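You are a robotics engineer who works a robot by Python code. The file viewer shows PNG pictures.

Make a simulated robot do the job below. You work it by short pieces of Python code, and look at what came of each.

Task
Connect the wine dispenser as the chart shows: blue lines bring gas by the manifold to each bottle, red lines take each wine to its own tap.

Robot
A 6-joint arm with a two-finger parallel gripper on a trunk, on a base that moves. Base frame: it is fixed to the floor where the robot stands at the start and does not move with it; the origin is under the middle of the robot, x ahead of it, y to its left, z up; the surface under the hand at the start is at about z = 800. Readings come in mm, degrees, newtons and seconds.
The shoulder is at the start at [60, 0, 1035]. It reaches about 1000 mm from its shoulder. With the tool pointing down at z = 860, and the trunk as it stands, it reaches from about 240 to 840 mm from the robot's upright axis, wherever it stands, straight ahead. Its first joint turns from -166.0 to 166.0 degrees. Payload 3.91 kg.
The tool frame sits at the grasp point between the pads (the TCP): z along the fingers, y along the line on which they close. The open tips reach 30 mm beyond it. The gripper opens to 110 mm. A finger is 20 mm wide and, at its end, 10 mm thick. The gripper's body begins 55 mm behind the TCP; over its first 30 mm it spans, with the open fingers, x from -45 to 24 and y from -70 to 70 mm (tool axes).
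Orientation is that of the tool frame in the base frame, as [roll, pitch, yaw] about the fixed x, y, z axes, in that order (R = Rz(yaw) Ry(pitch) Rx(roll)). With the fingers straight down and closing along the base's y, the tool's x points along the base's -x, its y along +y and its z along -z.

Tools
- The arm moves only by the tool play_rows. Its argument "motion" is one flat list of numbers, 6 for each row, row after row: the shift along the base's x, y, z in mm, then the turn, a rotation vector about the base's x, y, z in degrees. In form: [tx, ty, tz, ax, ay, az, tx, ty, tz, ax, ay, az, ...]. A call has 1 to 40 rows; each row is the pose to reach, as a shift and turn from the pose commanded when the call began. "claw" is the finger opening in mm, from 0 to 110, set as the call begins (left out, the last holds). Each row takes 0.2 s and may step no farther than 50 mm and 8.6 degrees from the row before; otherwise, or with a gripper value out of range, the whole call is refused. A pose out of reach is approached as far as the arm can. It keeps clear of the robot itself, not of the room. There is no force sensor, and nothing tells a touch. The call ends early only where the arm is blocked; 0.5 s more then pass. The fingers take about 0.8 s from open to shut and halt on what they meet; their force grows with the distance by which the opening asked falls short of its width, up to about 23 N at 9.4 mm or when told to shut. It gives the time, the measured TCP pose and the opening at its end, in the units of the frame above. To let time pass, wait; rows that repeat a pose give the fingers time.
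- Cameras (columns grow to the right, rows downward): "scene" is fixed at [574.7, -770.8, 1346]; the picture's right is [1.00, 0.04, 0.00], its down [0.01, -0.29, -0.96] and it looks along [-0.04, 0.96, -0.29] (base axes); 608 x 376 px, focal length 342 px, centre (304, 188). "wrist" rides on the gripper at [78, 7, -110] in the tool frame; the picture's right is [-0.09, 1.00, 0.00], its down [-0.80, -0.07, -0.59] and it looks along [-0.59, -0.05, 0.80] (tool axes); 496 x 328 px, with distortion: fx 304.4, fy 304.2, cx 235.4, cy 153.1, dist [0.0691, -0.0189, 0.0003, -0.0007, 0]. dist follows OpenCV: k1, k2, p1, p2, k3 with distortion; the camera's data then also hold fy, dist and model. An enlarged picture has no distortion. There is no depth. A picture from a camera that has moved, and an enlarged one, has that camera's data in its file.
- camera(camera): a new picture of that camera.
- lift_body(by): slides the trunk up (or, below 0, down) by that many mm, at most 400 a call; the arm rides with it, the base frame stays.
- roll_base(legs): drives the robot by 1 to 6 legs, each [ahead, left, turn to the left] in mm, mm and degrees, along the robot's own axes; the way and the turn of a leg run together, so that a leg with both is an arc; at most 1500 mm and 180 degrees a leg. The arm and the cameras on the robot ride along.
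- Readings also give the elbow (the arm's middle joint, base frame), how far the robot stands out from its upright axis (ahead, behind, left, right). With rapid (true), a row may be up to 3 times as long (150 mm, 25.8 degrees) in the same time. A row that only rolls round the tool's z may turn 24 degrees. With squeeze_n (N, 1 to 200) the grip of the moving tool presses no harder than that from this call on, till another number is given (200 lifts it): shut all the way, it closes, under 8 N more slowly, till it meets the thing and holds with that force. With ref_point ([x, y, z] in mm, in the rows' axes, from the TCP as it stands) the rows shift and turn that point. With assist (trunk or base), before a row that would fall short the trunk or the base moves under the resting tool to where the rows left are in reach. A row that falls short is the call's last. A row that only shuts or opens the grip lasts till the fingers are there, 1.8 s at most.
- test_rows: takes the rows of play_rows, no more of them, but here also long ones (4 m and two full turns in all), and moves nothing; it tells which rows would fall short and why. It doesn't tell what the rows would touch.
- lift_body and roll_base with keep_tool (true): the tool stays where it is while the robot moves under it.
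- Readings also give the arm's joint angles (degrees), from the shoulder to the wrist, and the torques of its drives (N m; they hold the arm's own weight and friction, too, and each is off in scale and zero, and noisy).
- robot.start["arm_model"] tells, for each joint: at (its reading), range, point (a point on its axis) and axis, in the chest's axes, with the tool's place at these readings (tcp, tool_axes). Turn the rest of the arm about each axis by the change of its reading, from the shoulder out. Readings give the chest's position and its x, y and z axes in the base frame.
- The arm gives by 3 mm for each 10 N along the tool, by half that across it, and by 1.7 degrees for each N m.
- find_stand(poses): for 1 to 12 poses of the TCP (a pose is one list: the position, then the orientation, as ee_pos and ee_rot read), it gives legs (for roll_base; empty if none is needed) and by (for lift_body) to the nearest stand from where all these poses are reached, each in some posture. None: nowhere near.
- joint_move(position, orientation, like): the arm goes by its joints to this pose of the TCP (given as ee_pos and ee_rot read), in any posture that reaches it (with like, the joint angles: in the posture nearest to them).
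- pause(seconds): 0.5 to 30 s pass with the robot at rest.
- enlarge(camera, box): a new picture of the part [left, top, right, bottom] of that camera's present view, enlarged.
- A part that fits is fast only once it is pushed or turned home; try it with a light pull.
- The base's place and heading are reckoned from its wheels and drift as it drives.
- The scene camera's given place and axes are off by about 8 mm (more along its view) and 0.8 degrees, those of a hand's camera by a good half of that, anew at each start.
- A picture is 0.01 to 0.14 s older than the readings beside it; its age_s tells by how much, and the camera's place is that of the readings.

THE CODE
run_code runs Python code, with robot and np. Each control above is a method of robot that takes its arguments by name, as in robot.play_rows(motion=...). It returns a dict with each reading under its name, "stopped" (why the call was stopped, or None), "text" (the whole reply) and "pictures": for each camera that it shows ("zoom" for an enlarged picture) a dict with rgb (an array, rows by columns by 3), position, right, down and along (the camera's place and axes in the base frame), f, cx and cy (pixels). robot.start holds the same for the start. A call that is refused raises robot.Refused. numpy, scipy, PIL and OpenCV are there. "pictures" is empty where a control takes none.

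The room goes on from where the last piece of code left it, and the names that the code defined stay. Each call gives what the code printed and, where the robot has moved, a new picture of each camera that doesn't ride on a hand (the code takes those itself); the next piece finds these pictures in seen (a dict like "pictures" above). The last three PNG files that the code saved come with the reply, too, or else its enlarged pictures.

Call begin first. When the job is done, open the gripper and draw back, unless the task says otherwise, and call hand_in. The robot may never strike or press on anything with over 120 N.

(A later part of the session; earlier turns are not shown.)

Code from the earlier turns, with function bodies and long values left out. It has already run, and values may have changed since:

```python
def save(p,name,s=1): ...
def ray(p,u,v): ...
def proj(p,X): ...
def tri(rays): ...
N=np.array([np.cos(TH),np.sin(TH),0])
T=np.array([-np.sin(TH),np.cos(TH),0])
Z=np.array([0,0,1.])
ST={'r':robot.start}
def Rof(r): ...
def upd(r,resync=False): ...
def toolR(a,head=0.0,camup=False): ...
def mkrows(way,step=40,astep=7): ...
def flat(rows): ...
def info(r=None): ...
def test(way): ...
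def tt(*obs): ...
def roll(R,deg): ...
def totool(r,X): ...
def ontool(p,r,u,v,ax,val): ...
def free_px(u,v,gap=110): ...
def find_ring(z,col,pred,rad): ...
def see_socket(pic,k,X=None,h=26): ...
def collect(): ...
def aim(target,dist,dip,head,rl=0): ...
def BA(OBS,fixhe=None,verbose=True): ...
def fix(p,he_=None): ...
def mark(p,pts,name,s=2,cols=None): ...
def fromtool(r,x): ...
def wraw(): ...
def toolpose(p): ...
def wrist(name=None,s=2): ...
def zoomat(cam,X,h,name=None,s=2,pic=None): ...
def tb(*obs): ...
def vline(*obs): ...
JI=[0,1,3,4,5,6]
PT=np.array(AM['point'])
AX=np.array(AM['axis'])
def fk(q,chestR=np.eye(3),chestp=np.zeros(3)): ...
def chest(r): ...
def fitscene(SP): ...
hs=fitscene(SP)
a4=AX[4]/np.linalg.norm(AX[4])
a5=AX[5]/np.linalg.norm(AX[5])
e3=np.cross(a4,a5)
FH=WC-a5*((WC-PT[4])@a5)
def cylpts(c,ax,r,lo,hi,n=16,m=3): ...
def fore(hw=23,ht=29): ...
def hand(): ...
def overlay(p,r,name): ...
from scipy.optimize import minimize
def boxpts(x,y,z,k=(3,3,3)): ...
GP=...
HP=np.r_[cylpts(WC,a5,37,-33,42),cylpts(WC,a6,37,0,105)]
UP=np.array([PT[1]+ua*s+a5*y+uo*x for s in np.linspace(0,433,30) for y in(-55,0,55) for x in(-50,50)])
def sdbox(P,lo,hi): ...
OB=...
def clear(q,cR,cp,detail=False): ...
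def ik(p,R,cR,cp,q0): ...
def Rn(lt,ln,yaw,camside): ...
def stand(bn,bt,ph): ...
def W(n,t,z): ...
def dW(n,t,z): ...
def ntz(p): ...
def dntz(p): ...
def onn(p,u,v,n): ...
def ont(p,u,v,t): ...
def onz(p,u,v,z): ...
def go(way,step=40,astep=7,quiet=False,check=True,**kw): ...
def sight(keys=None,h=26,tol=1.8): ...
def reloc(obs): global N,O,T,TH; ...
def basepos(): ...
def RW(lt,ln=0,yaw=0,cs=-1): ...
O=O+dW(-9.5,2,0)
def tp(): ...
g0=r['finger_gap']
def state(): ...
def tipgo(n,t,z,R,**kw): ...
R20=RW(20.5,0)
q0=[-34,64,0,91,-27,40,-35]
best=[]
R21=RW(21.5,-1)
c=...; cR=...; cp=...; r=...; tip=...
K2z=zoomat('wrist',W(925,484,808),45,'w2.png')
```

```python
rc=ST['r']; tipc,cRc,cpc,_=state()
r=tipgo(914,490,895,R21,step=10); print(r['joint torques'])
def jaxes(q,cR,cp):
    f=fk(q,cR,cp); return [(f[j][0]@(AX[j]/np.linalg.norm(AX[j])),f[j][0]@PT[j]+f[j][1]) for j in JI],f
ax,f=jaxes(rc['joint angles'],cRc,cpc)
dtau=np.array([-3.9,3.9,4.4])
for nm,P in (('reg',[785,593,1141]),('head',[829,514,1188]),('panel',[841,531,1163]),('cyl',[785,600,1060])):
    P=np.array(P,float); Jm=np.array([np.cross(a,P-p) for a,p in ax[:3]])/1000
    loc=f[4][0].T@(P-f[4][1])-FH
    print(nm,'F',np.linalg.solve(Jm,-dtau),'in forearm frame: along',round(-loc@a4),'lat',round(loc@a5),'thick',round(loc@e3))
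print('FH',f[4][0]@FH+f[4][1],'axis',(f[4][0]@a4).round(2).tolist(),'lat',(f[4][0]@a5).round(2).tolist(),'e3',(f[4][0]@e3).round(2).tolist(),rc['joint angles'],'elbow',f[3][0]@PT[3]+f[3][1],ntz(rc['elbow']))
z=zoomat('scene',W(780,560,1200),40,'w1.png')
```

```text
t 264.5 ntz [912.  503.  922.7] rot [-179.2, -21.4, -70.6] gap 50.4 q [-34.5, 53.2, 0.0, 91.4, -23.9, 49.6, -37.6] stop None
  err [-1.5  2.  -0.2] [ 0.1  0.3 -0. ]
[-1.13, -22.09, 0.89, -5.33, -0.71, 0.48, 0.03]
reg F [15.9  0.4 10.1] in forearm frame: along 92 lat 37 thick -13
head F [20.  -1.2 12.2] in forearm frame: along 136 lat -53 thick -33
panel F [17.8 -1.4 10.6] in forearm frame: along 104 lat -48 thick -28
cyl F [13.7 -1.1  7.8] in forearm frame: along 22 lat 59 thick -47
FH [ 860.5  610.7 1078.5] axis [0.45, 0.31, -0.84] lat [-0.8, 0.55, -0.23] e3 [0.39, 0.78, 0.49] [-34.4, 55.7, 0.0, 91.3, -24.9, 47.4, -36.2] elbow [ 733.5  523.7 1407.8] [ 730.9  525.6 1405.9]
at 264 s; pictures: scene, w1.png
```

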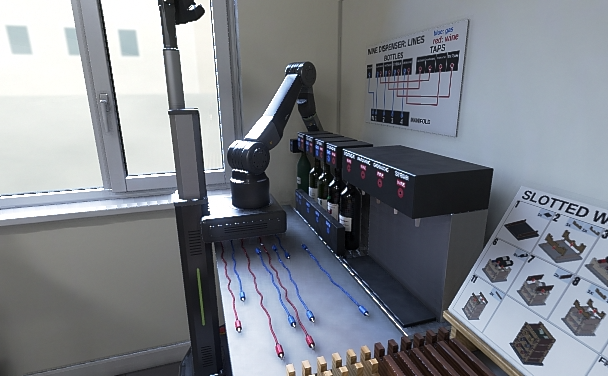

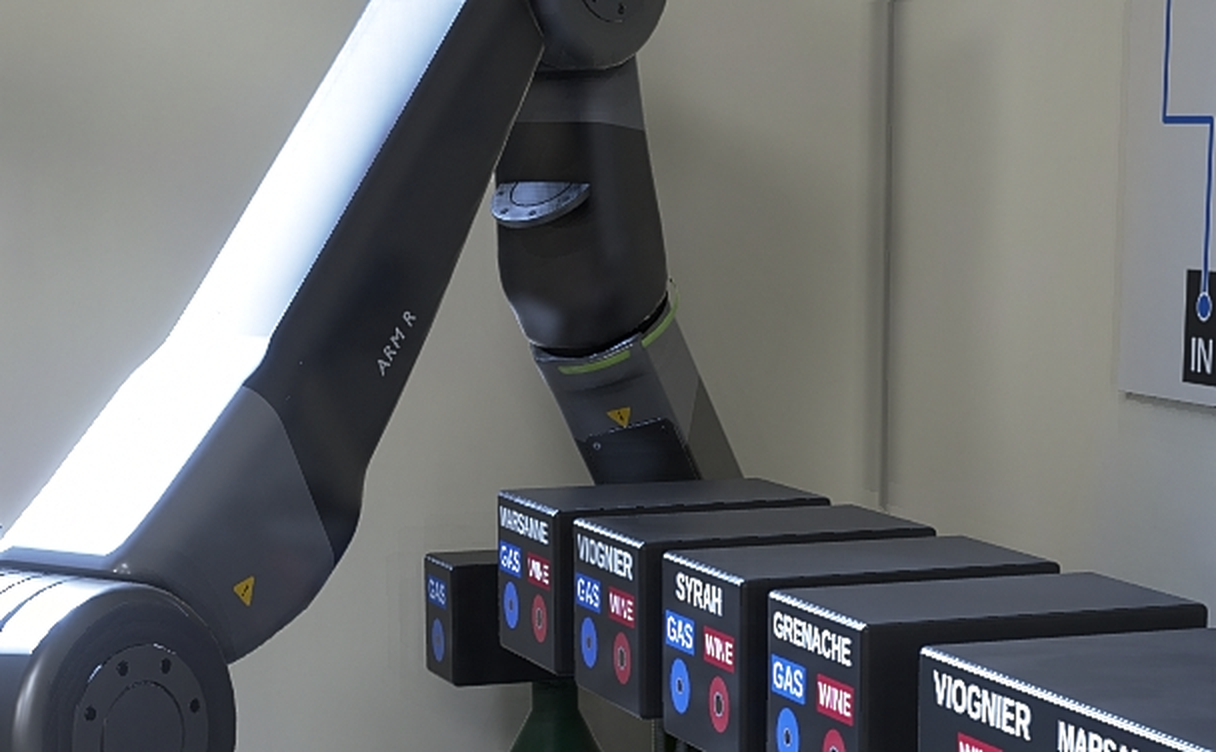

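```python
FAX=np.array([FH-a4*s for s in np.linspace(0,260,131)])
RC=39.5
def clear(q,cR,cp,detail=False):
    f=fk(q,cR,cp); Rt,pt=f['tool']
    parts={'grip':(GP@Rt.T+pt,0),'fore':(FAX@f[4][0].T+f[4][1],RC),'hand':(HP@f[5][0].T+f[5][1],0),'upper':(UP@f[1][0].T+f[1][1],0)}
    out={}
    for a,(P,rad) in parts.items():
        for b,(lo,hi) in OB.items(): out[a,b]=sdbox(P,lo,hi).min()-rad
        out[a,'cyl']=np.maximum(np.hypot(P[:,0]-757,P[:,1]-622)-37,P[:,2]-1080).min()-rad
    if detail: return sorted([(round(float(v),1),k) for k,v in out.items()])[:5]
    return np.array(list(out.values()))
print(clear(rc['joint angles'],cRc,cpc,True))
def best_for(cR,cp,tn,t_,zt=801.5,wallmin=1.5):
    def ev(x,det=False):
        R=Rn(x[0],x[1],x[2],-1); q,e=ik(np.array([tn,t_,zt+10*np.sin(np.radians(x[0]))])-30*R[:,2],R,cR,cp,q0); c=clear(q,cR,cp,True)
        return c[:4] if det else -min(v+(3 if k[1]=='wall' else 0) for v,k in c)
    s=minimize(lambda x:ev([x[0],x[1],0]),[19,0],method='Nelder-Mead',options=dict(xatol=.1,fatol=.1,initial_simplex=[[19,0],[21,0],[19,1.5]]))
    return s.x,ev([*s.x,0],True)
tip,cR,cp,c=state(); print(cp)
for tn,t_ in((920,490),(915,505),(915,490),(911,495)):
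    print('now',tn,t_,*best_for(cR,cp,tn,t_))
for bn,bt,ph in((406,360,0),(396,360,15),(396,342,-15),(406,300,0),(406,250,0)):
    c1,c2=stand(bn,bt,ph); print(bn,bt,ph,*best_for(c1,c2,915,505))
```

```text
[(-1.2, ('fore', 'reg')), (6.8, ('fore', 'cyl')), (7.9, ('grip', 'wall')), (10.8, ('fore', 'panel')), (13.7, ('fore', 'heads'))]
[ 400.1  342.  1122.3]
now 920 490 [19.2  1.4] [(-0.4, ('fore', 'panel')), (-0.4, ('fore', 'reg')), (-0.2, ('grip', 'wall')), (-0.0, ('fore', 'heads'))]
now 915 505 [16.1  4.2] [(-1.5, ('grip', 'wall')), (-0.7, ('hand', 'wall')), (1.4, ('fore', 'panel')), (1.4, ('fore', 'reg'))]
now 915 490 [20.5  4.6] [(-2.4, ('grip', 'wall')), (-1.7, ('hand', 'wall')), (0.6, ('fore', 'panel')), (0.6, ('fore', 'reg'))]
now 911 495 [18.8  5.4] [(-1.1, ('hand', 'wall')), (-0.2, ('grip', 'wall')), (0.9, ('fore', 'panel')), (1.0, ('fore', 'reg'))]
406 360 0 [15.2  3.4] [(0.1, ('grip', 'wall')), (2.1, ('hand', 'wall')), (2.9, ('fore', 'panel')), (2.9, ('fore', 'reg'))]
396 360 15 [14.1  3.5] [(0.1, ('grip', 'wall')), (1.8, ('hand', 'wall')), (2.9, ('fore', 'reg')), (3.2, ('fore', 'panel'))]
396 342 -15 [16.8  4.7] [(-2.7, ('hand', 'wall')), (-2.6, ('grip', 'wall')), (0.3, ('fore', 'heads')), (0.3, ('fore', 'panel'))]
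406 300 0 [20.1  5.4] [(-4.5, ('hand', 'wall')), (-4.0, ('grip', 'wall')), (-1.9, ('fore', 'heads')), (-1.8, ('fore', 'reg'))]
406 250 0 [30.1  8.5] [(-12.8, ('hand', 'wall')), (-12.5, ('fore', 'reg')), (-12.3, ('fore', 'heads')), (-9.9, ('grip', 'wall'))]
at 264 s; pictures: none, as the robot has not moved
```

```python
for nm,u,v,zz_ in(('body rear L',382,235,811),('body rear R',533,220,811),('front L',405,500,811),('front R',553,492,811),('pin L',452,600,808),('pin R',524,597,808),('pin tip',492,634,808),('plate edge',737,100,808),('plate edge',765,600,808),('band',708,100,800),('cable L',415,60,803),('cable R',470,60,803)):
    print(nm,ntz(onz(K2z,u/2,v/2,zz_)))
RC=38.5
def best_at(tn,t_,zt,x0=(17,2),cap=8):
    def ev(x,det=False):
        R=Rn(x[0],x[1],0,-1); q,e=ik(np.array([tn,t_,zt])-30*R[:,2],R,cR,cp,q0); c=clear(q,cR,cp,True)
        return c[:4] if det else -min(min(v for v,k in c),cap)+0.02*(x[1]**2+(x[0]-16)**2)
    s=minimize(ev,x0,method='Nelder-Mead',options=dict(xatol=.1,fatol=.1,initial_simplex=[x0,[x0[0]+2,x0[1]],[x0[0],x0[1]+1.5]]))
    return s.x,ev(s.x,True)
for zt in(890,870,850,830,812,805):
    print(zt,*best_at(915,502,zt))
for tn in (917,919,921): print(tn,*best_at(tn,500,805))
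```

```text
body rear L [934.7 475.3 811. ]
body rear R [920.7 475.1 811. ]
front L [934.9 499.9 811. ]
front R [920.8 500.3 811. ]
pin L [931.5 510.5 808. ]
pin R [924.5 510.8 808. ]
pin tip [927.9 514.2 808. ]
plate edge [901.4 466.1 808. ]
plate edge [901.3 512.8 808. ]
band [903.6 465.8 800. ]
cable L [930.8 459.9 803. ]
cable R [925.6 460.3 803. ]
890 [16. -0.] [(8.0, ('grip', 'wall')), (11.7, ('fore', 'reg')), (12.4, ('fore', 'panel')), (15.8, ('hand', 'wall'))]
870 [15.9  0.4] [(7.0, ('fore', 'reg')), (7.0, ('grip', 'wall')), (8.2, ('fore', 'panel')), (13.0, ('fore', 'heads'))]
850 [15.7  1.3] [(4.9, ('fore', 'panel')), (4.9, ('fore', 'reg')), (5.1, ('grip', 'wall')), (9.2, ('fore', 'heads'))]
830 [15.8  2.1] [(3.0, ('fore', 'panel')), (3.0, ('fore', 'reg')), (3.2, ('grip', 'wall')), (6.4, ('fore', 'heads'))]
812 [15.9  2.7] [(1.7, ('fore', 'panel')), (1.8, ('fore', 'reg')), (1.8, ('grip', 'wall')), (4.2, ('fore', 'heads'))]
805 [15.9  2.8] [(1.3, ('fore', 'panel')), (1.3, ('fore', 'reg')), (1.6, ('grip', 'wall')), (3.2, ('fore', 'heads'))]
917 [16.2  1.9] [(1.0, ('fore', 'panel')), (1.0, ('fore', 'reg')), (1.7, ('grip', 'wall')), (2.2, ('fore', 'heads'))]
919 [16.   1.1] [(0.8, ('fore', 'panel')), (0.8, ('fore', 'reg')), (1.5, ('fore', 'heads')), (1.5, ('grip', 'wall'))]
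921 [15.9  0.3] [(0.6, ('fore', 'panel')), (0.6, ('fore', 'reg')), (0.9, ('fore', 'heads')), (1.3, ('grip', 'wall'))]
at 264 s; pictures: none, as the robot has not moved
```

```python
def ext(r,zt):
    tq=np.array(r['joint torques']); return np.array([tq[0]+1.7,tq[1]-(-22.0-(900-zt)*0.015),tq[3]-(-5.5+(900-zt)*0.012),tq[4]+0.85,tq[5]-0.35])
def stepto(n_,t_,z_,lt,ln,**kw):
    r=tipgo(n_,t_,z_,RW(lt,ln),step=5,astep=1.5,quiet=True,**kw); tip,cR,cp,c=state(); e=ext(r,z_)
    print(tip,r['finger_gap'],[(v,k[1]) for v,k in c[:3]],'ext',e); return tip,e
stepto(914,502,897,16,0.3,claw=36)
for z_ in (885,875,868,861,854,848,842,836,830,824):
    tip,e=stepto(916,501,z_,16,min(1.6,0.2+(885-z_)*0.03))
    if np.abs(e[:3]).max()>1.5: break
K3=wrist('w1.png')
```

```text
[912.6 502.  895.5] 36.4 [(9.7, 'wall'), (13.3, 'reg'), (14.2, 'panel')] ext [-0.4 -0.8  0.   0.1 -0.1]
[915.3 500.  883.6] 36.4 [(6.9, 'wall'), (9.7, 'panel'), (11.9, 'reg')] ext [-0.2 -0.5  0.3  0.  -0. ]
[915.1 502.6 873.6] 36.4 [(7.4, 'reg'), (7.4, 'wall'), (10.0, 'panel')] ext [ 0.2 -0.3  0.4 -0.  -0.1]
[916.4 500.5 867.7] 36.4 [(4.7, 'wall'), (6.7, 'panel'), (9.4, 'reg')] ext [ 0.3 -0.8  0.1  0.1 -0. ]
[915.4 500.6 860.8] 36.4 [(5.8, 'panel'), (5.8, 'wall'), (6.5, 'reg')] ext [ 0.2 -0.3  0.1  0.  -0.1]
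[915.7 500.9 853.8] 36.4 [(4.5, 'wall'), (5.2, 'panel'), (6.4, 'reg')] ext [-0.2 -0.4  0.1  0.1 -0.1]
[915.2 501.4 847.6] 36.4 [(4.4, 'reg'), (4.9, 'wall'), (5.2, 'panel')] ext [ 0.6 -0.4  0.3  0.1 -0.1]
[915.4 502.3 842.1] 36.4 [(3.3, 'reg'), (4.8, 'wall'), (5.2, 'panel')] ext [ 0.1 -0.4  0.8  0.1 -0.1]
[913.5 500.8 836.5] 36.4 [(2.8, 'reg'), (3.4, 'panel'), (5.7, 'wall')] ext [-0.5  0.2  0.7  0.  -0.1]
[914.1 502.  830.1] 36.4 [(1.8, 'reg'), (3.8, 'panel'), (5.0, 'wall')] ext [ 0.1 -0.6  0.5  0.1 -0.1]
[913.4 501.1 823.9] 36.4 [(0.8, 'reg'), (3.3, 'panel'), (5.7, 'wall')] ext [ 0.  -0.6  0.9  0.1 -0.1]
at 273 s; pictures: scene, w1.png
```

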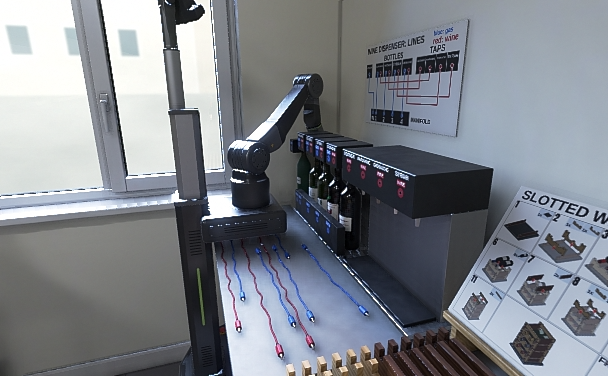

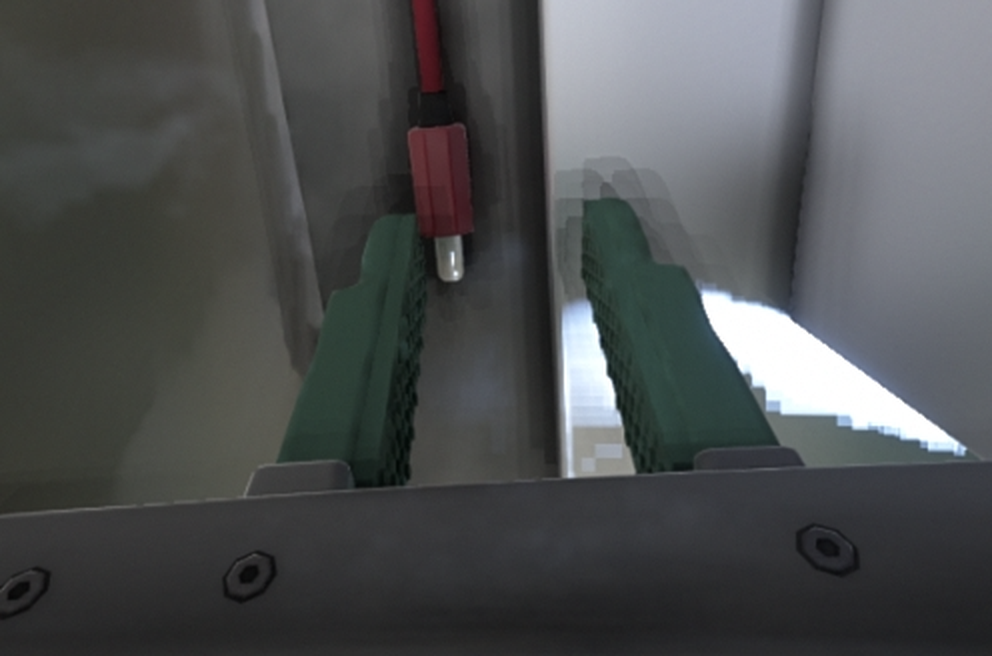

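```python
for tn in (922,924): print(tn,*best_at(tn,498,805))
for n_,ln,t_,lt in((918,1,500,16.1),(920,0.2,499,16.3),(922,-0.6,498,16.5),(924,-1.3,498,16.5)):
    tip,e=stepto(n_,t_,824,lt,ln,claw=25)
    if np.abs(e[:3]).max()>2: break
K3=wrist('w1.png'); K3z=zoomat('wrist',W(920,495,808),55,'w2.png')
```

```text
922 [16.5  0. ] [(0.5, ('fore', 'heads')), (0.5, ('fore', 'panel')), (0.5, ('fore', 'reg')), (0.9, ('grip', 'wall'))]
924 [16.4 -0.7] [(-0.0, ('fore', 'heads')), (-0.0, ('grip', 'wall')), (0.2, ('fore', 'reg')), (0.5, ('fore', 'panel'))]
[915.7 500.4 823. ] 25.3 [(0.0, 'reg'), (3.4, 'panel'), (4.9, 'wall')] ext [ 0.5 -0.9  0.8  0.2 -0.1]
[918.2 500.  823. ] 25.3 [(0.5, 'reg'), (2.5, 'panel'), (4.1, 'wall')] ext [ 0.  -0.7  0.8  0.1 -0.1]
[920.3 498.5 823.7] 25.3 [(-0.2, 'reg'), (2.5, 'panel'), (3.5, 'wall')] ext [-0.4 -0.5  1.1  0.1 -0.1]
[923.2 499.7 823.2] 25.3 [(-0.8, 'reg'), (1.1, 'wall'), (3.4, 'panel')] ext [-0.2 -0.   0.2  0.1 -0. ]
at 276 s; pictures: scene, w1.png, w2.png
```

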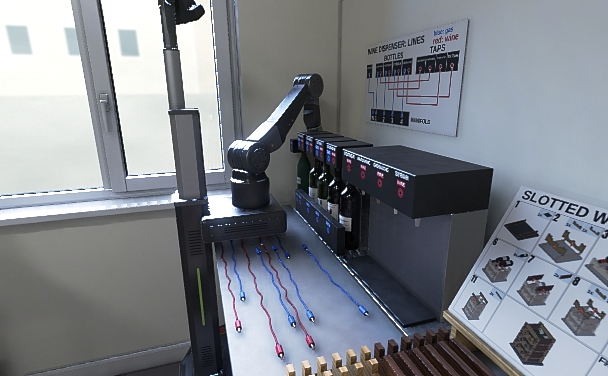

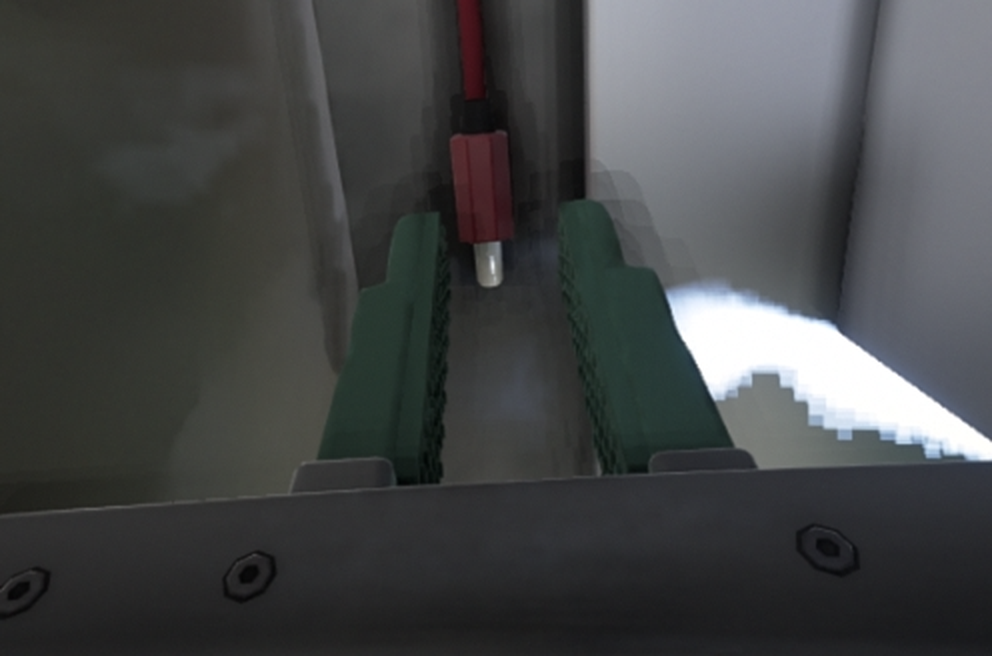

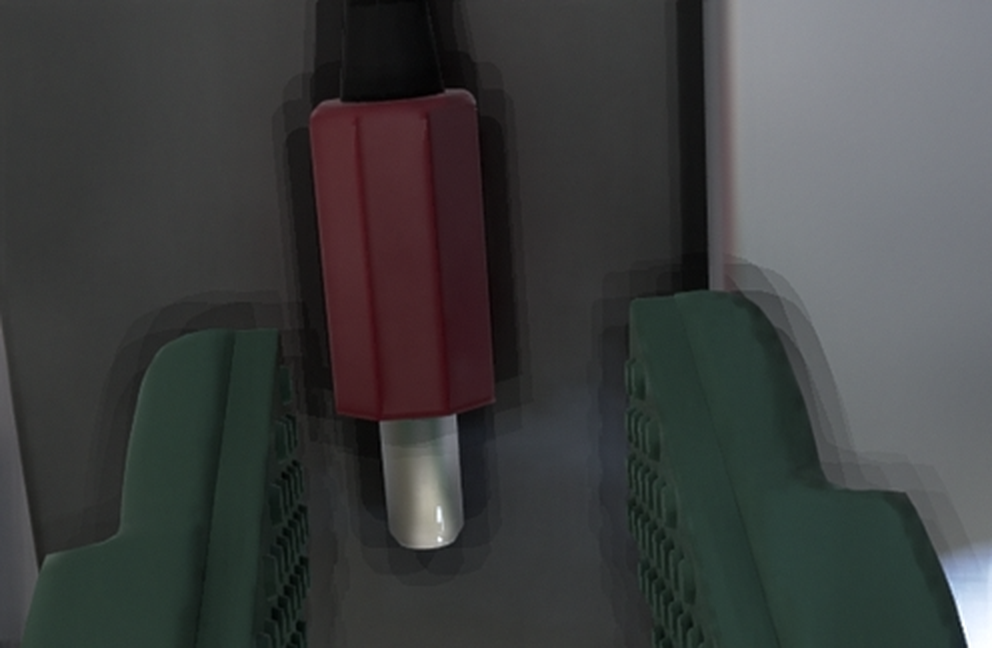

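```python
stepto(924,497,823,16.4,-1.2,claw=22)
for z_ in (820,817,814,811,808.5,806.5,805):
    tip,e=stepto(924,496.5,z_,16.4,-1.2)
    if np.abs(e[:3]).max()>2.5: break
K3=wrist('w1.png'); K3z=zoomat('wrist',W(920,495,808),55,'w2.png')
```

```text
[922.7 497.2 823.8] 22.2 [(0.9, 'reg'), (1.1, 'panel'), (1.7, 'wall')] ext [ 0.  -0.5  0.6  0.2 -0. ]
[923.5 496.  820. ] 22.2 [(-0.3, 'panel'), (0.8, 'wall'), (1.2, 'heads')] ext [-0.  -0.2  0.4  0.2 -0.1]
[922.6 497.6 816.3] 22.2 [(-0.1, 'reg'), (1.6, 'panel'), (1.8, 'wall')] ext [-0.1 -0.2  0.9  0.2 -0.1]
[922.5 494.9 813.1] 22.2 [(-0.5, 'heads'), (-0.5, 'panel'), (1.2, 'reg')] ext [ 0.5 -0.6  0.5  0.2 -0.1]
[922.9 495.4 810.1] 22.2 [(-0.5, 'panel'), (-0.3, 'heads'), (1.3, 'reg')] ext [ 0.1 -1.3  0.1  0.3  0.1]
[922.6 496.4 808.9] 22.2 [(0.0, 'heads'), (0.2, 'reg'), (0.4, 'panel')] ext [ 0.8  0.2  0.4  0.2 -0.1]
[923.1 495.9 805.8] 22.2 [(-1.0, 'heads'), (-0.2, 'panel'), (0.5, 'reg')] ext [ 2.7  2.6  1.7  0.2 -0.1]
at 280 s; pictures: scene, w1.png, w2.png
```

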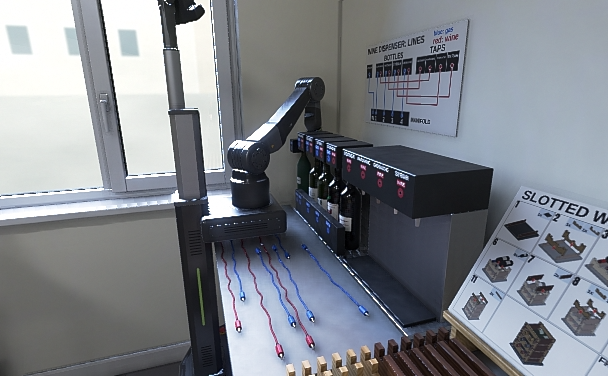

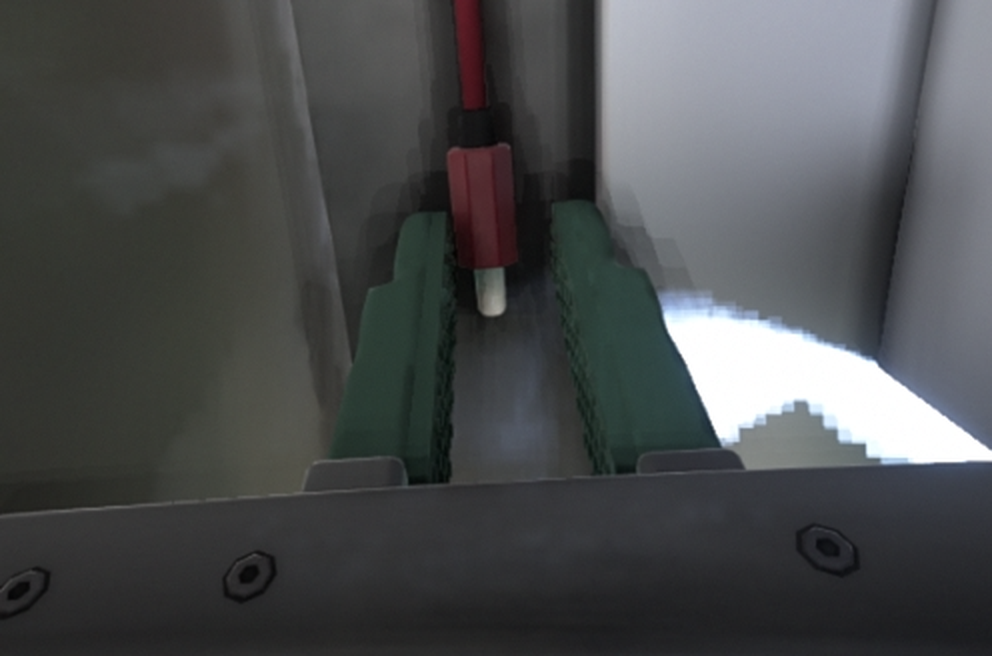

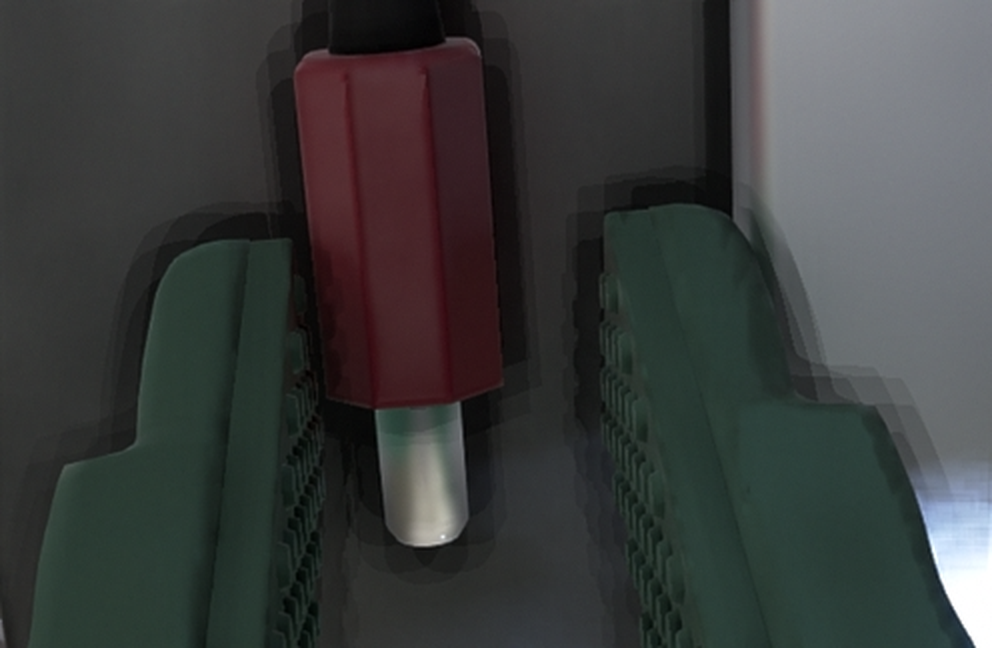

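```python
stepto(924,496.5,805.5,16.7,-1.2)
def grip(c,n=3,**kw):
    r=robot.play_rows(motion=[0.]*6*n,claw=c,**kw); upd(r); return r
r=grip(0,6); print(r['finger_gap'],ext(r,806))
for a_ in ((924,497,810,16.5,-1.2),(923,497.5,818,16.4,-.8),(920,498.5,828,16.2,0.2),(917,500,845,16,1)):
    tip,e=stepto(*a_)
K3=wrist('w1.png')
```

```text
[923.2 495.8 805.5] 22.2 [(-0.7, 'heads'), (-0.3, 'panel'), (0.6, 'reg')] ext [ 3.2  2.4  1.4  0.3 -0.2]
12.7 [ 1.6 -1.3  1.   0.2  0. ]
[924.1 495.7 810.3] 12.7 [(-0.9, 'heads'), (-0.9, 'panel'), (0.4, 'wall')] ext [-0.5 -0.   0.2  0.3  0.1]
[921.7 498.3 819.3] 12.7 [(0.6, 'reg'), (1.3, 'panel'), (2.2, 'wall')] ext [ 0.3 -0.4  0.4  0.2 -0. ]
[919.  498.6 829.2] 12.7 [(1.8, 'panel'), (2.0, 'reg'), (3.5, 'wall')] ext [0.5 0.3 0.  0.2 0.1]
[916.3 501.  844.8] 12.7 [(3.8, 'panel'), (4.1, 'wall'), (4.8, 'reg')] ext [-0.2 -0.1  0.4  0.1 -0. ]
at 285 s; pictures: scene, w1.png
```

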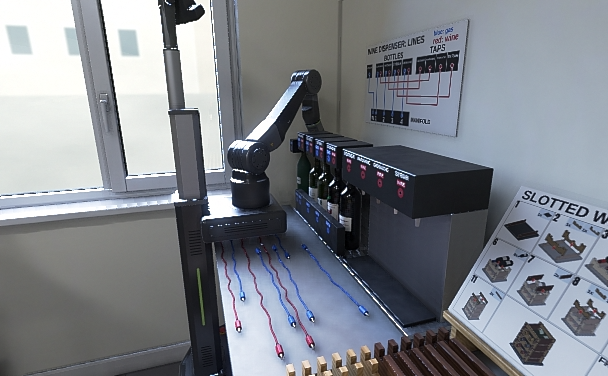

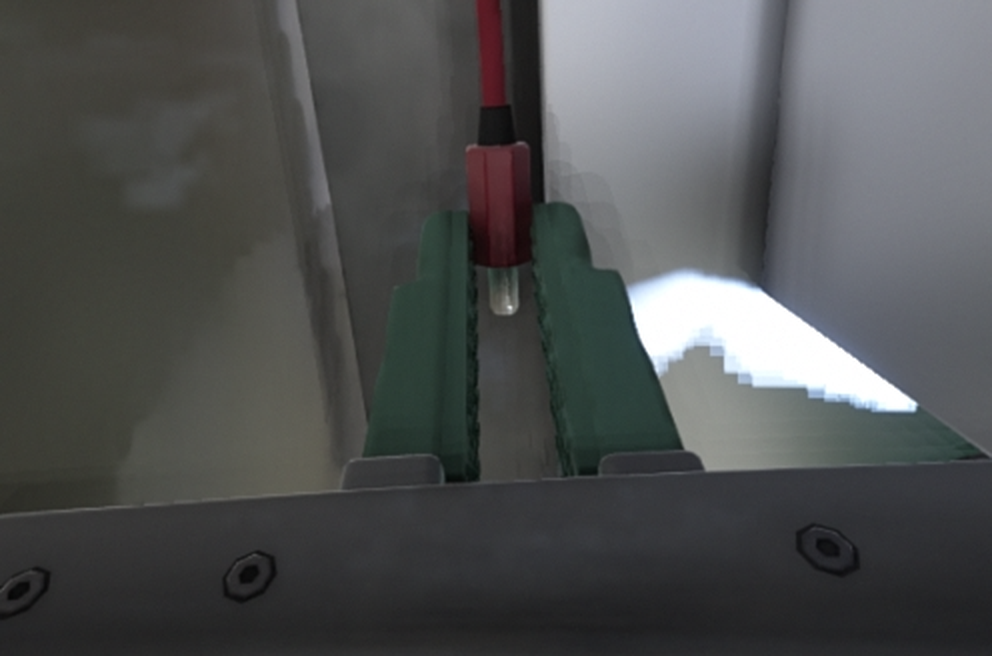

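```python
stepto(914,501,875,16,0.3)
R16=RW(16,0)
for z_ in (920,1000,1080,1160,1240):
    r=tipgo(911,498,z_,R16,step=10,quiet=True); tip,cR,cp,c=state(); print(tip,r['finger_gap'],c[:2],r['joint torques'])
    if r['finger_gap']<10: break
K3=wrist('w1.png')
```

```text
[914.5 501.1 873.3] 12.7 [(7.9, 'reg'), (7.9, 'wall'), (8.3, 'panel')] ext [0.2 0.5 0.  0.2 0. ]
[910.  497.2 919.4] 12.7 [(12.3, ('grip', 'wall')), (12.4, ('grip', 'panel'))] [-1.93, -21.86, 0.78, -5.23, -0.84, 0.37, 0.07]
[ 908.7  499.4 1001.7] 12.7 [(11.0, ('grip', 'panel')), (13.8, ('grip', 'wall'))] [-1.96, -19.65, 0.75, -7.35, -1.11, 0.36, 0.07]
[ 909.4  499.3 1079.5] 12.7 [(11.7, ('grip', 'panel')), (13.1, ('grip', 'wall'))] [-1.76, -18.41, 1.07, -8.02, -1.26, 0.31, 0.08]
[ 910.   498.4 1160. ] 12.7 [(12.5, ('grip', 'wall')), (20.1, ('hand', 'wall'))] [-1.98, -17.55, 0.87, -9.34, -1.33, 0.33, 0.03]
[ 910.8  498.4 1240.5] 12.7 [(11.7, ('grip', 'wall')), (19.5, ('hand', 'wall'))] [-1.58, -16.63, 0.95, -10.05, -1.41, 0.32, 0.05]
at 297 s; pictures: scene, w1.png
```

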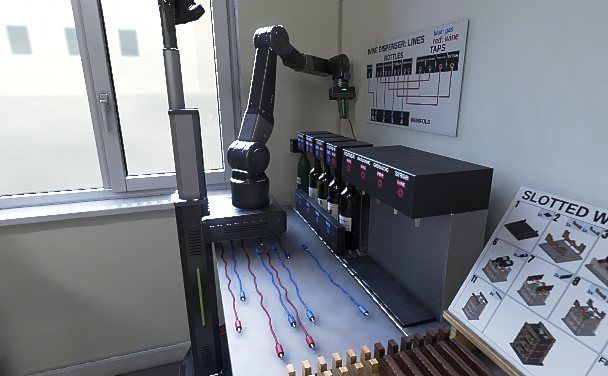

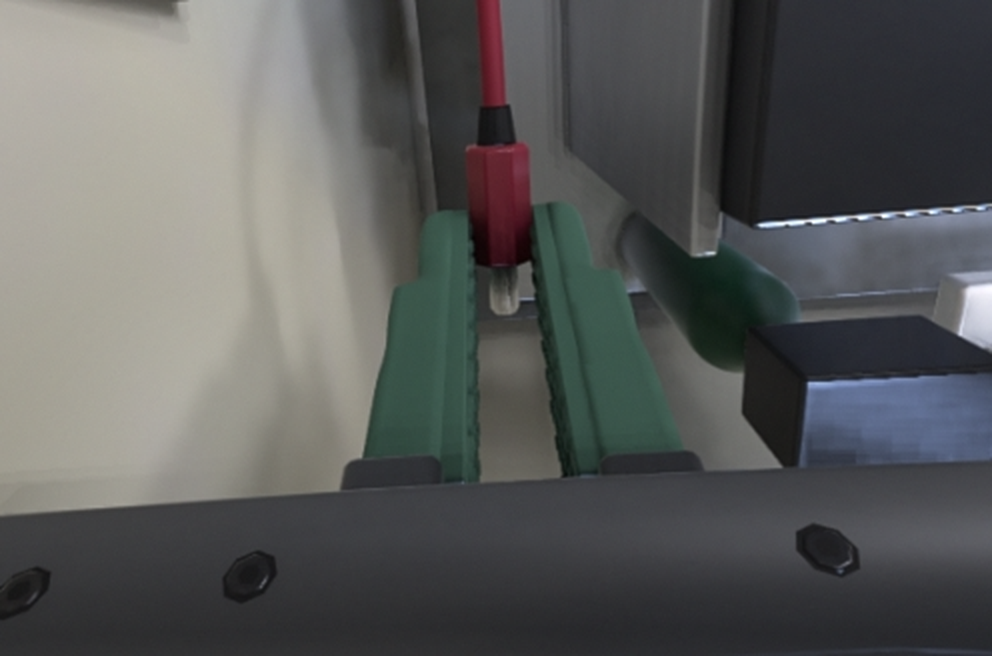

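```python
way1=[(W(890,480,1310),toolR(103,90)),(W(885,440,1350),toolR(85,45)),(W(890,420,1420),toolR(65,10))]
way2=[(W(900,400,1560),toolR(35,0)),(W(905,380,1750),toolR(5,0)),(W(900,360,1900),toolR(-20,0))]
test(way1); test(way1+way2[:2])
r=go(way1,step=15,astep=4); save(robot.camera(camera='scene')['pictures']['scene'],'w1.png'); test(way2)
```

```text
every row is in reach
every row is in reach
t 303.0 ntz [ 887.7  420.4 1419.1] rot [-180.0, 25.1, -150.2] gap 12.6 q [-21.4, 4.4, 0.0, 70.7, -4.7, 80.3, 11.0] stop None
  err [-2.3  0.4 -0.9] [ 0.  -0.1  0.1]
every row is in reach
at 303 s; pictures: scene, w1.png
```

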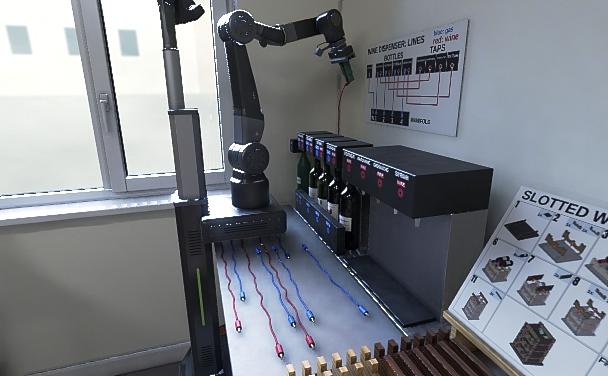

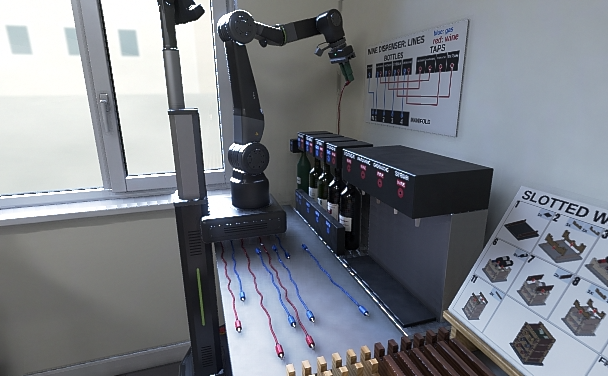

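```python
r=go([(W(895,400,1540),toolR(35,0)),(W(890,400,1620),toolR(10,0))],step=15,astep=4); wrist('w1.png'); print()
```

```text
Traceback (most recent call last):
  File "code59", line 1, in <module>
    r=go([(W(895,400,1540),toolR(35,0)),(W(890,400,1620),toolR(10,0))],step=15,astep=4); wrist('w1.png'); print()
  File "code38", line 27, in go
    if 'every row is in reach' not in tx: raise RuntimeError(tx)
                                          ^^^^^^^^^^^^^^^^^^^^^^
RuntimeError: would fall short: row 11, 12, 13, 14, 15, 16 (row 11: the arm would meet the robot's body; short by 12.0 mm and 4.0 degrees; the last pose is in reach with the trunk moved by -100.0 mm; with assist the robot looks for a place from which the rows are in reach)
at 303 s; pictures: scene
```

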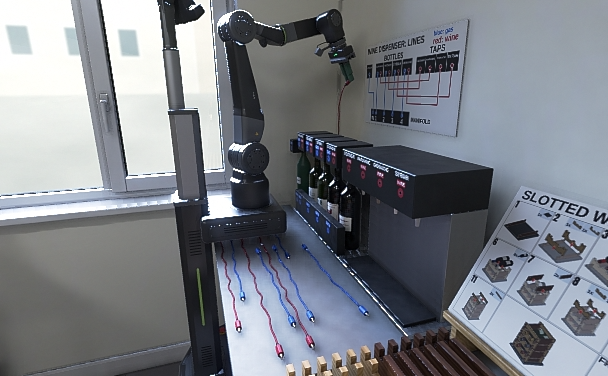

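```python
r=go([(W(900,400,1560),toolR(35,0)),(W(903,390,1660),toolR(20,0))],step=15,astep=4); wrist('w1.png'); print()
```

```text
t 307.3 ntz [ 904.5  388.  1659. ] rot [-179.8, 70.0, -160.0] gap 12.6 q [-23.8, -1.8, 0.0, 58.8, -26.4, 57.5, 23.3] stop None
  err [ 1.5 -2.  -1. ] [-0.1 -0.   0.1]
at 307 s; pictures: scene, w1.png
```

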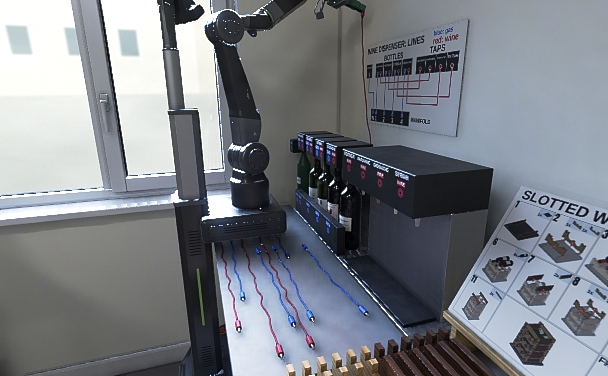

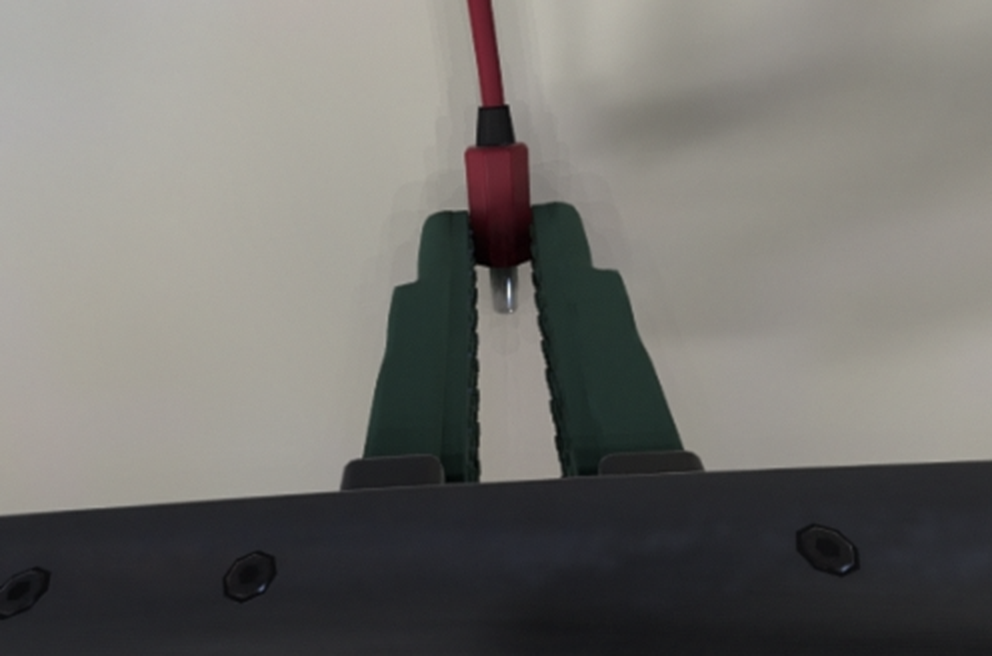

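```python
r=go([(W(895,380,1760),toolR(0,0))],step=15,astep=4); wrist('w1.png',1)
test([(W(880,370,1860),toolR(-15,0)),(W(860,360,1960),toolR(-30,0))])
```

```text
t 312.4 ntz [ 892.8  380.4 1759.7] rot [164.6, 89.8, -175.6] gap 12.6 q [-23.2, -2.5, 0.0, 54.8, -34.6, 43.4, 26.8] stop None
  err [-2.2  0.4 -0.3] [0.1 0.2 0.1]
every row is in reach
at 313 s; pictures: scene, w1.png
```

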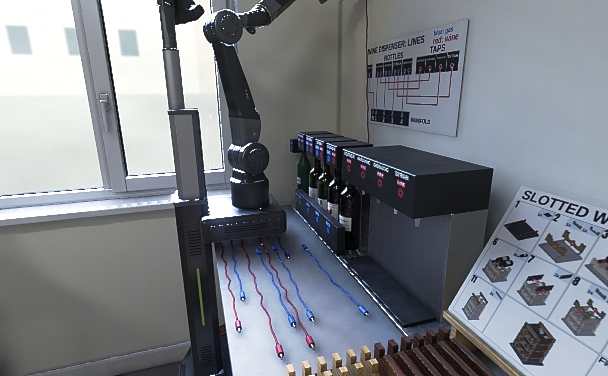

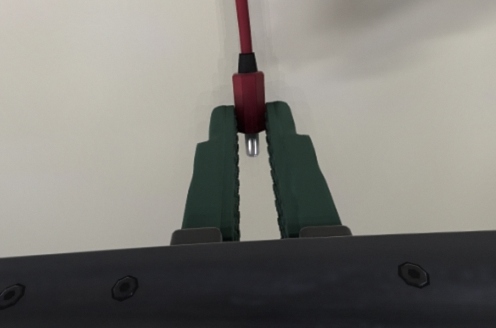

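```python
r=go([(W(880,370,1860),toolR(-15,0))],step=15,astep=4); wrist('w1.png',1)
r=go([(W(860,360,1960),toolR(-30,0))],step=15,astep=4)
z=zoomat('scene',W(860,360,1250),50,'w2.png')
```

```text
t 317.2 ntz [ 878.   370.5 1858. ] rot [0.1, 75.0, 19.9] gap 12.6 q [-21.2, 0.8, 0.0, 43.2, -36.3, 35.5, 25.2] stop None
  err [-2.   0.5 -2. ] [0.  0.  0.1]
t 319.4 ntz [ 859.9  358.8 1959. ] rot [-0.4, 60.0, 19.7] gap 12.6 q [-19.0, 8.8, 0.0, 22.2, -31.5, 31.6, 17.9] stop None
  err [-0.1 -1.2 -1. ] [-0.2  0.   0.3]
at 319 s; pictures: scene, w1.png, w2.png
```

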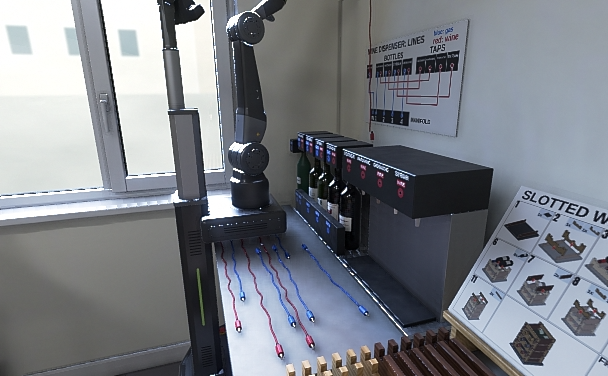

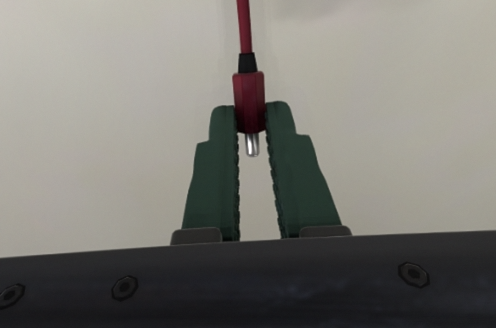

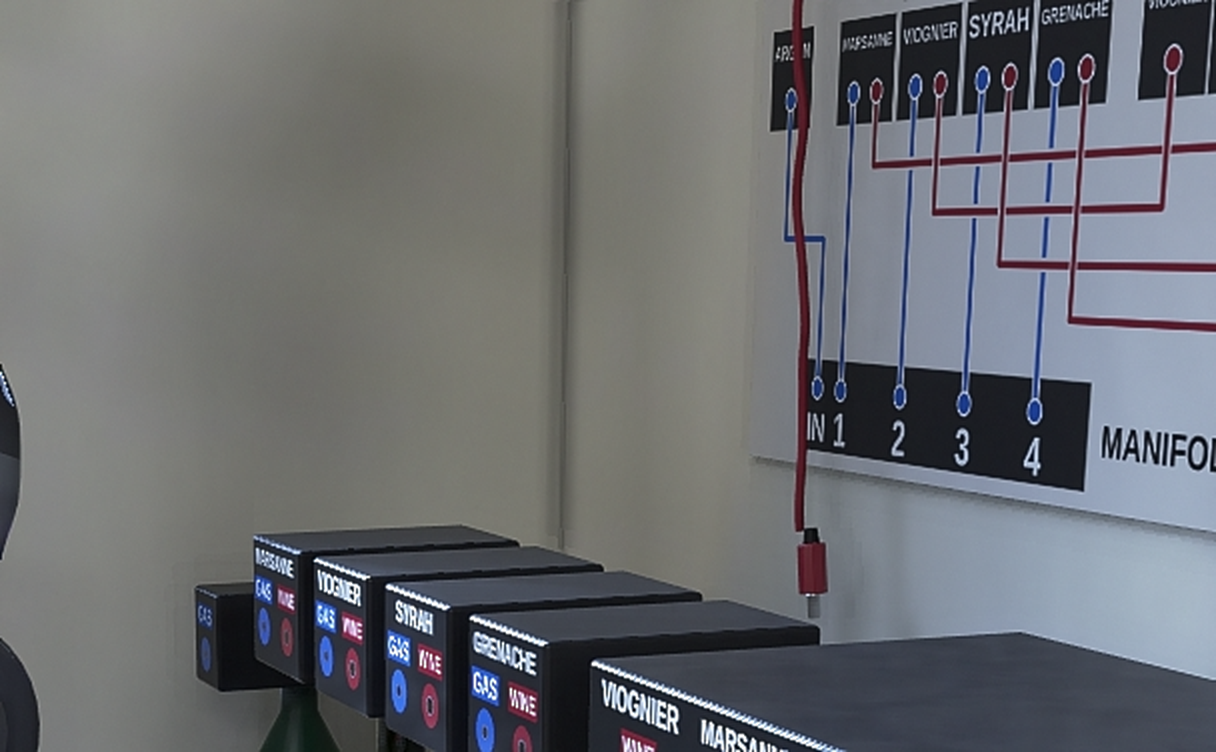

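```python
print(ntz(ont(fix(z,hs),813/2,617/2,360)))
test([(W(830,355,2020),toolR(-40,0))])
r=go([(W(830,355,2015),toolR(-40,0))],step=10,astep=3); r=robot.pause(seconds=3); upd(r)
z=zoomat('scene',W(860,360,1250),50,'w2.png')
```

```text
[ 977.8  360.  1144.7]
every row is in reach
t 324.6 ntz [ 828.6  355.4 2014. ] rot [-0.4, 49.9, 19.7] gap 12.6 q [-19.5, 14.2, 0.0, 7.1, -29.4, 30.4, 13.2] stop None
  err [-1.4  0.4 -1. ] [-0.3 -0.1  0.3]
at 328 s; pictures: scene, w2.png
```

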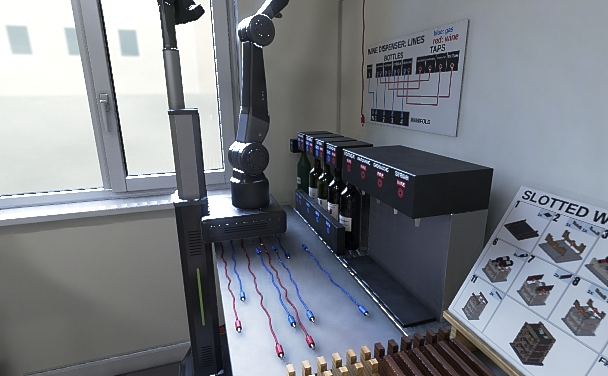

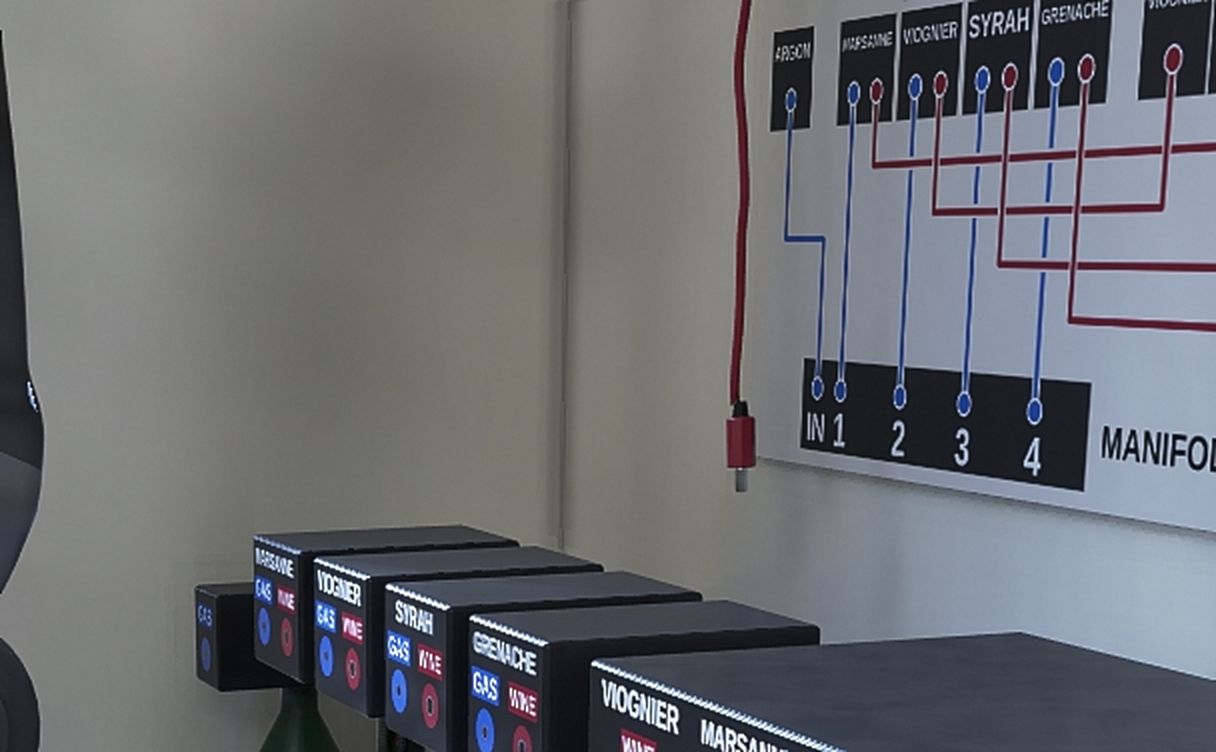

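```python
r=robot.roll_base(legs=[[-130,0,0]]); upd(r,True); print(basepos(),r['stopped'],r['finger_gap'])
save(robot.camera(camera='scene')['pictures']['scene'],'w1.png')
r=robot.roll_base(legs=[[-140,0,0]]); upd(r,True); print(basepos(),r['stopped'],r['finger_gap'])
save(robot.camera(camera='scene')['pictures']['scene'],'w2.png')
r=robot.roll_base(legs=[[-130,0,0]]); upd(r,True); print(basepos(),r['stopped'],r['finger_gap'])
r=robot.pause(seconds=3); upd(r,True)
```

```text
(array([268.4, 338.1]), np.float64(-0.04)) None 12.6
(array([126.1, 339.8]), np.float64(-0.24)) None 12.6
(array([  0.4, 341.1]), np.float64(-0.14)) None 12.6
at 339 s; pictures: scene, w1.png, w2.png
```

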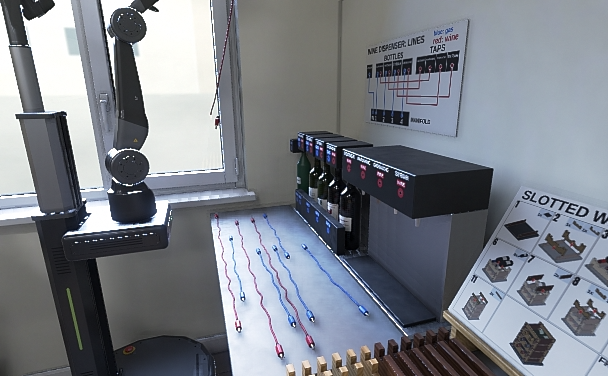

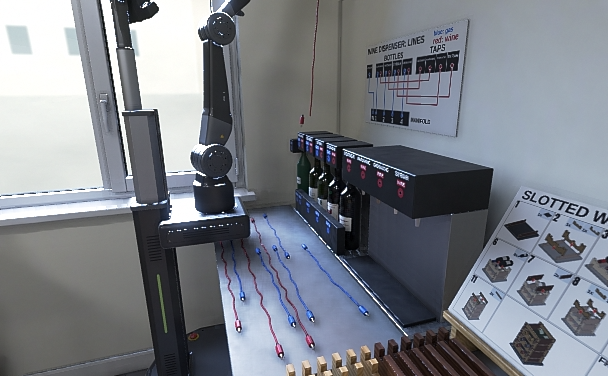

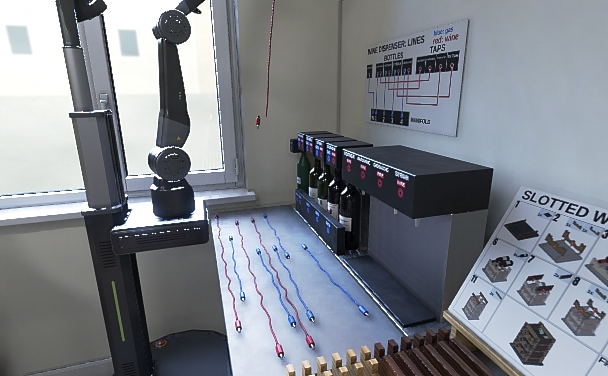

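```python
r=robot.roll_base(legs=[[0,-170,0]]); upd(r,True); print(basepos(),r['stopped'],r['finger_gap'])
r=go([(W(500,300,1900),toolR(-15,0)),(W(540,470,1700),toolR(16,0))],step=10,astep=2)
def redblob(box):
    z=robot.enlarge(camera='scene',box=box)['pictures']['zoom']; im=z['rgb'].astype(int)
    m=(im[...,0]-im[...,1]>45); ys,xs=np.nonzero(m); return z,(xs[ys>ys.max()-25].mean().round(1),ys.max()) if len(ys) else None
for i in range(3):
    robot.pause(seconds=8)
    pts=[]
    for j in range(5):
        robot.pause(seconds=0.5); pts.append(redblob([225,120,295,200])[1])
    print(pts)
z,_=redblob([200,100,330,260]); save(z,'w1.png',2)
```

```text
(array([  1.3, 177.9]), np.float64(-0.24)) None 12.6
t 353.9 ntz [ 539.4  468.9 1697.6] rot [-179.1, 74.2, -159.6] gap 12.6 q [-51.5, 21.6, 0.0, 32.3, -52.7, 71.3, 41.8] stop None
  err [-0.6 -1.1 -2.4] [-0.2 -0.2 -0.2]
[(np.float64(386.8), np.int64(375)), (np.float64(309.8), np.int64(375)), (np.float64(337.2), np.int64(375)), (np.float64(388.4), np.int64(375)), (np.float64(326.1), np.int64(375))]
[(np.float64(345.5), np.int64(375)), (np.float64(346.2), np.int64(375)), (np.float64(346.2), np.int64(375)), (np.float64(346.3), np.int64(375)), (np.float64(346.3), np.int64(375))]
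[(np.float64(346.3), np.int64(375)), (np.float64(346.2), np.int64(375)), (np.float64(346.2), np.int64(375)), (np.float64(346.3), np.int64(375)), (np.float64(346.3), np.int64(375))]
at 386 s; pictures: scene, w1.png
```

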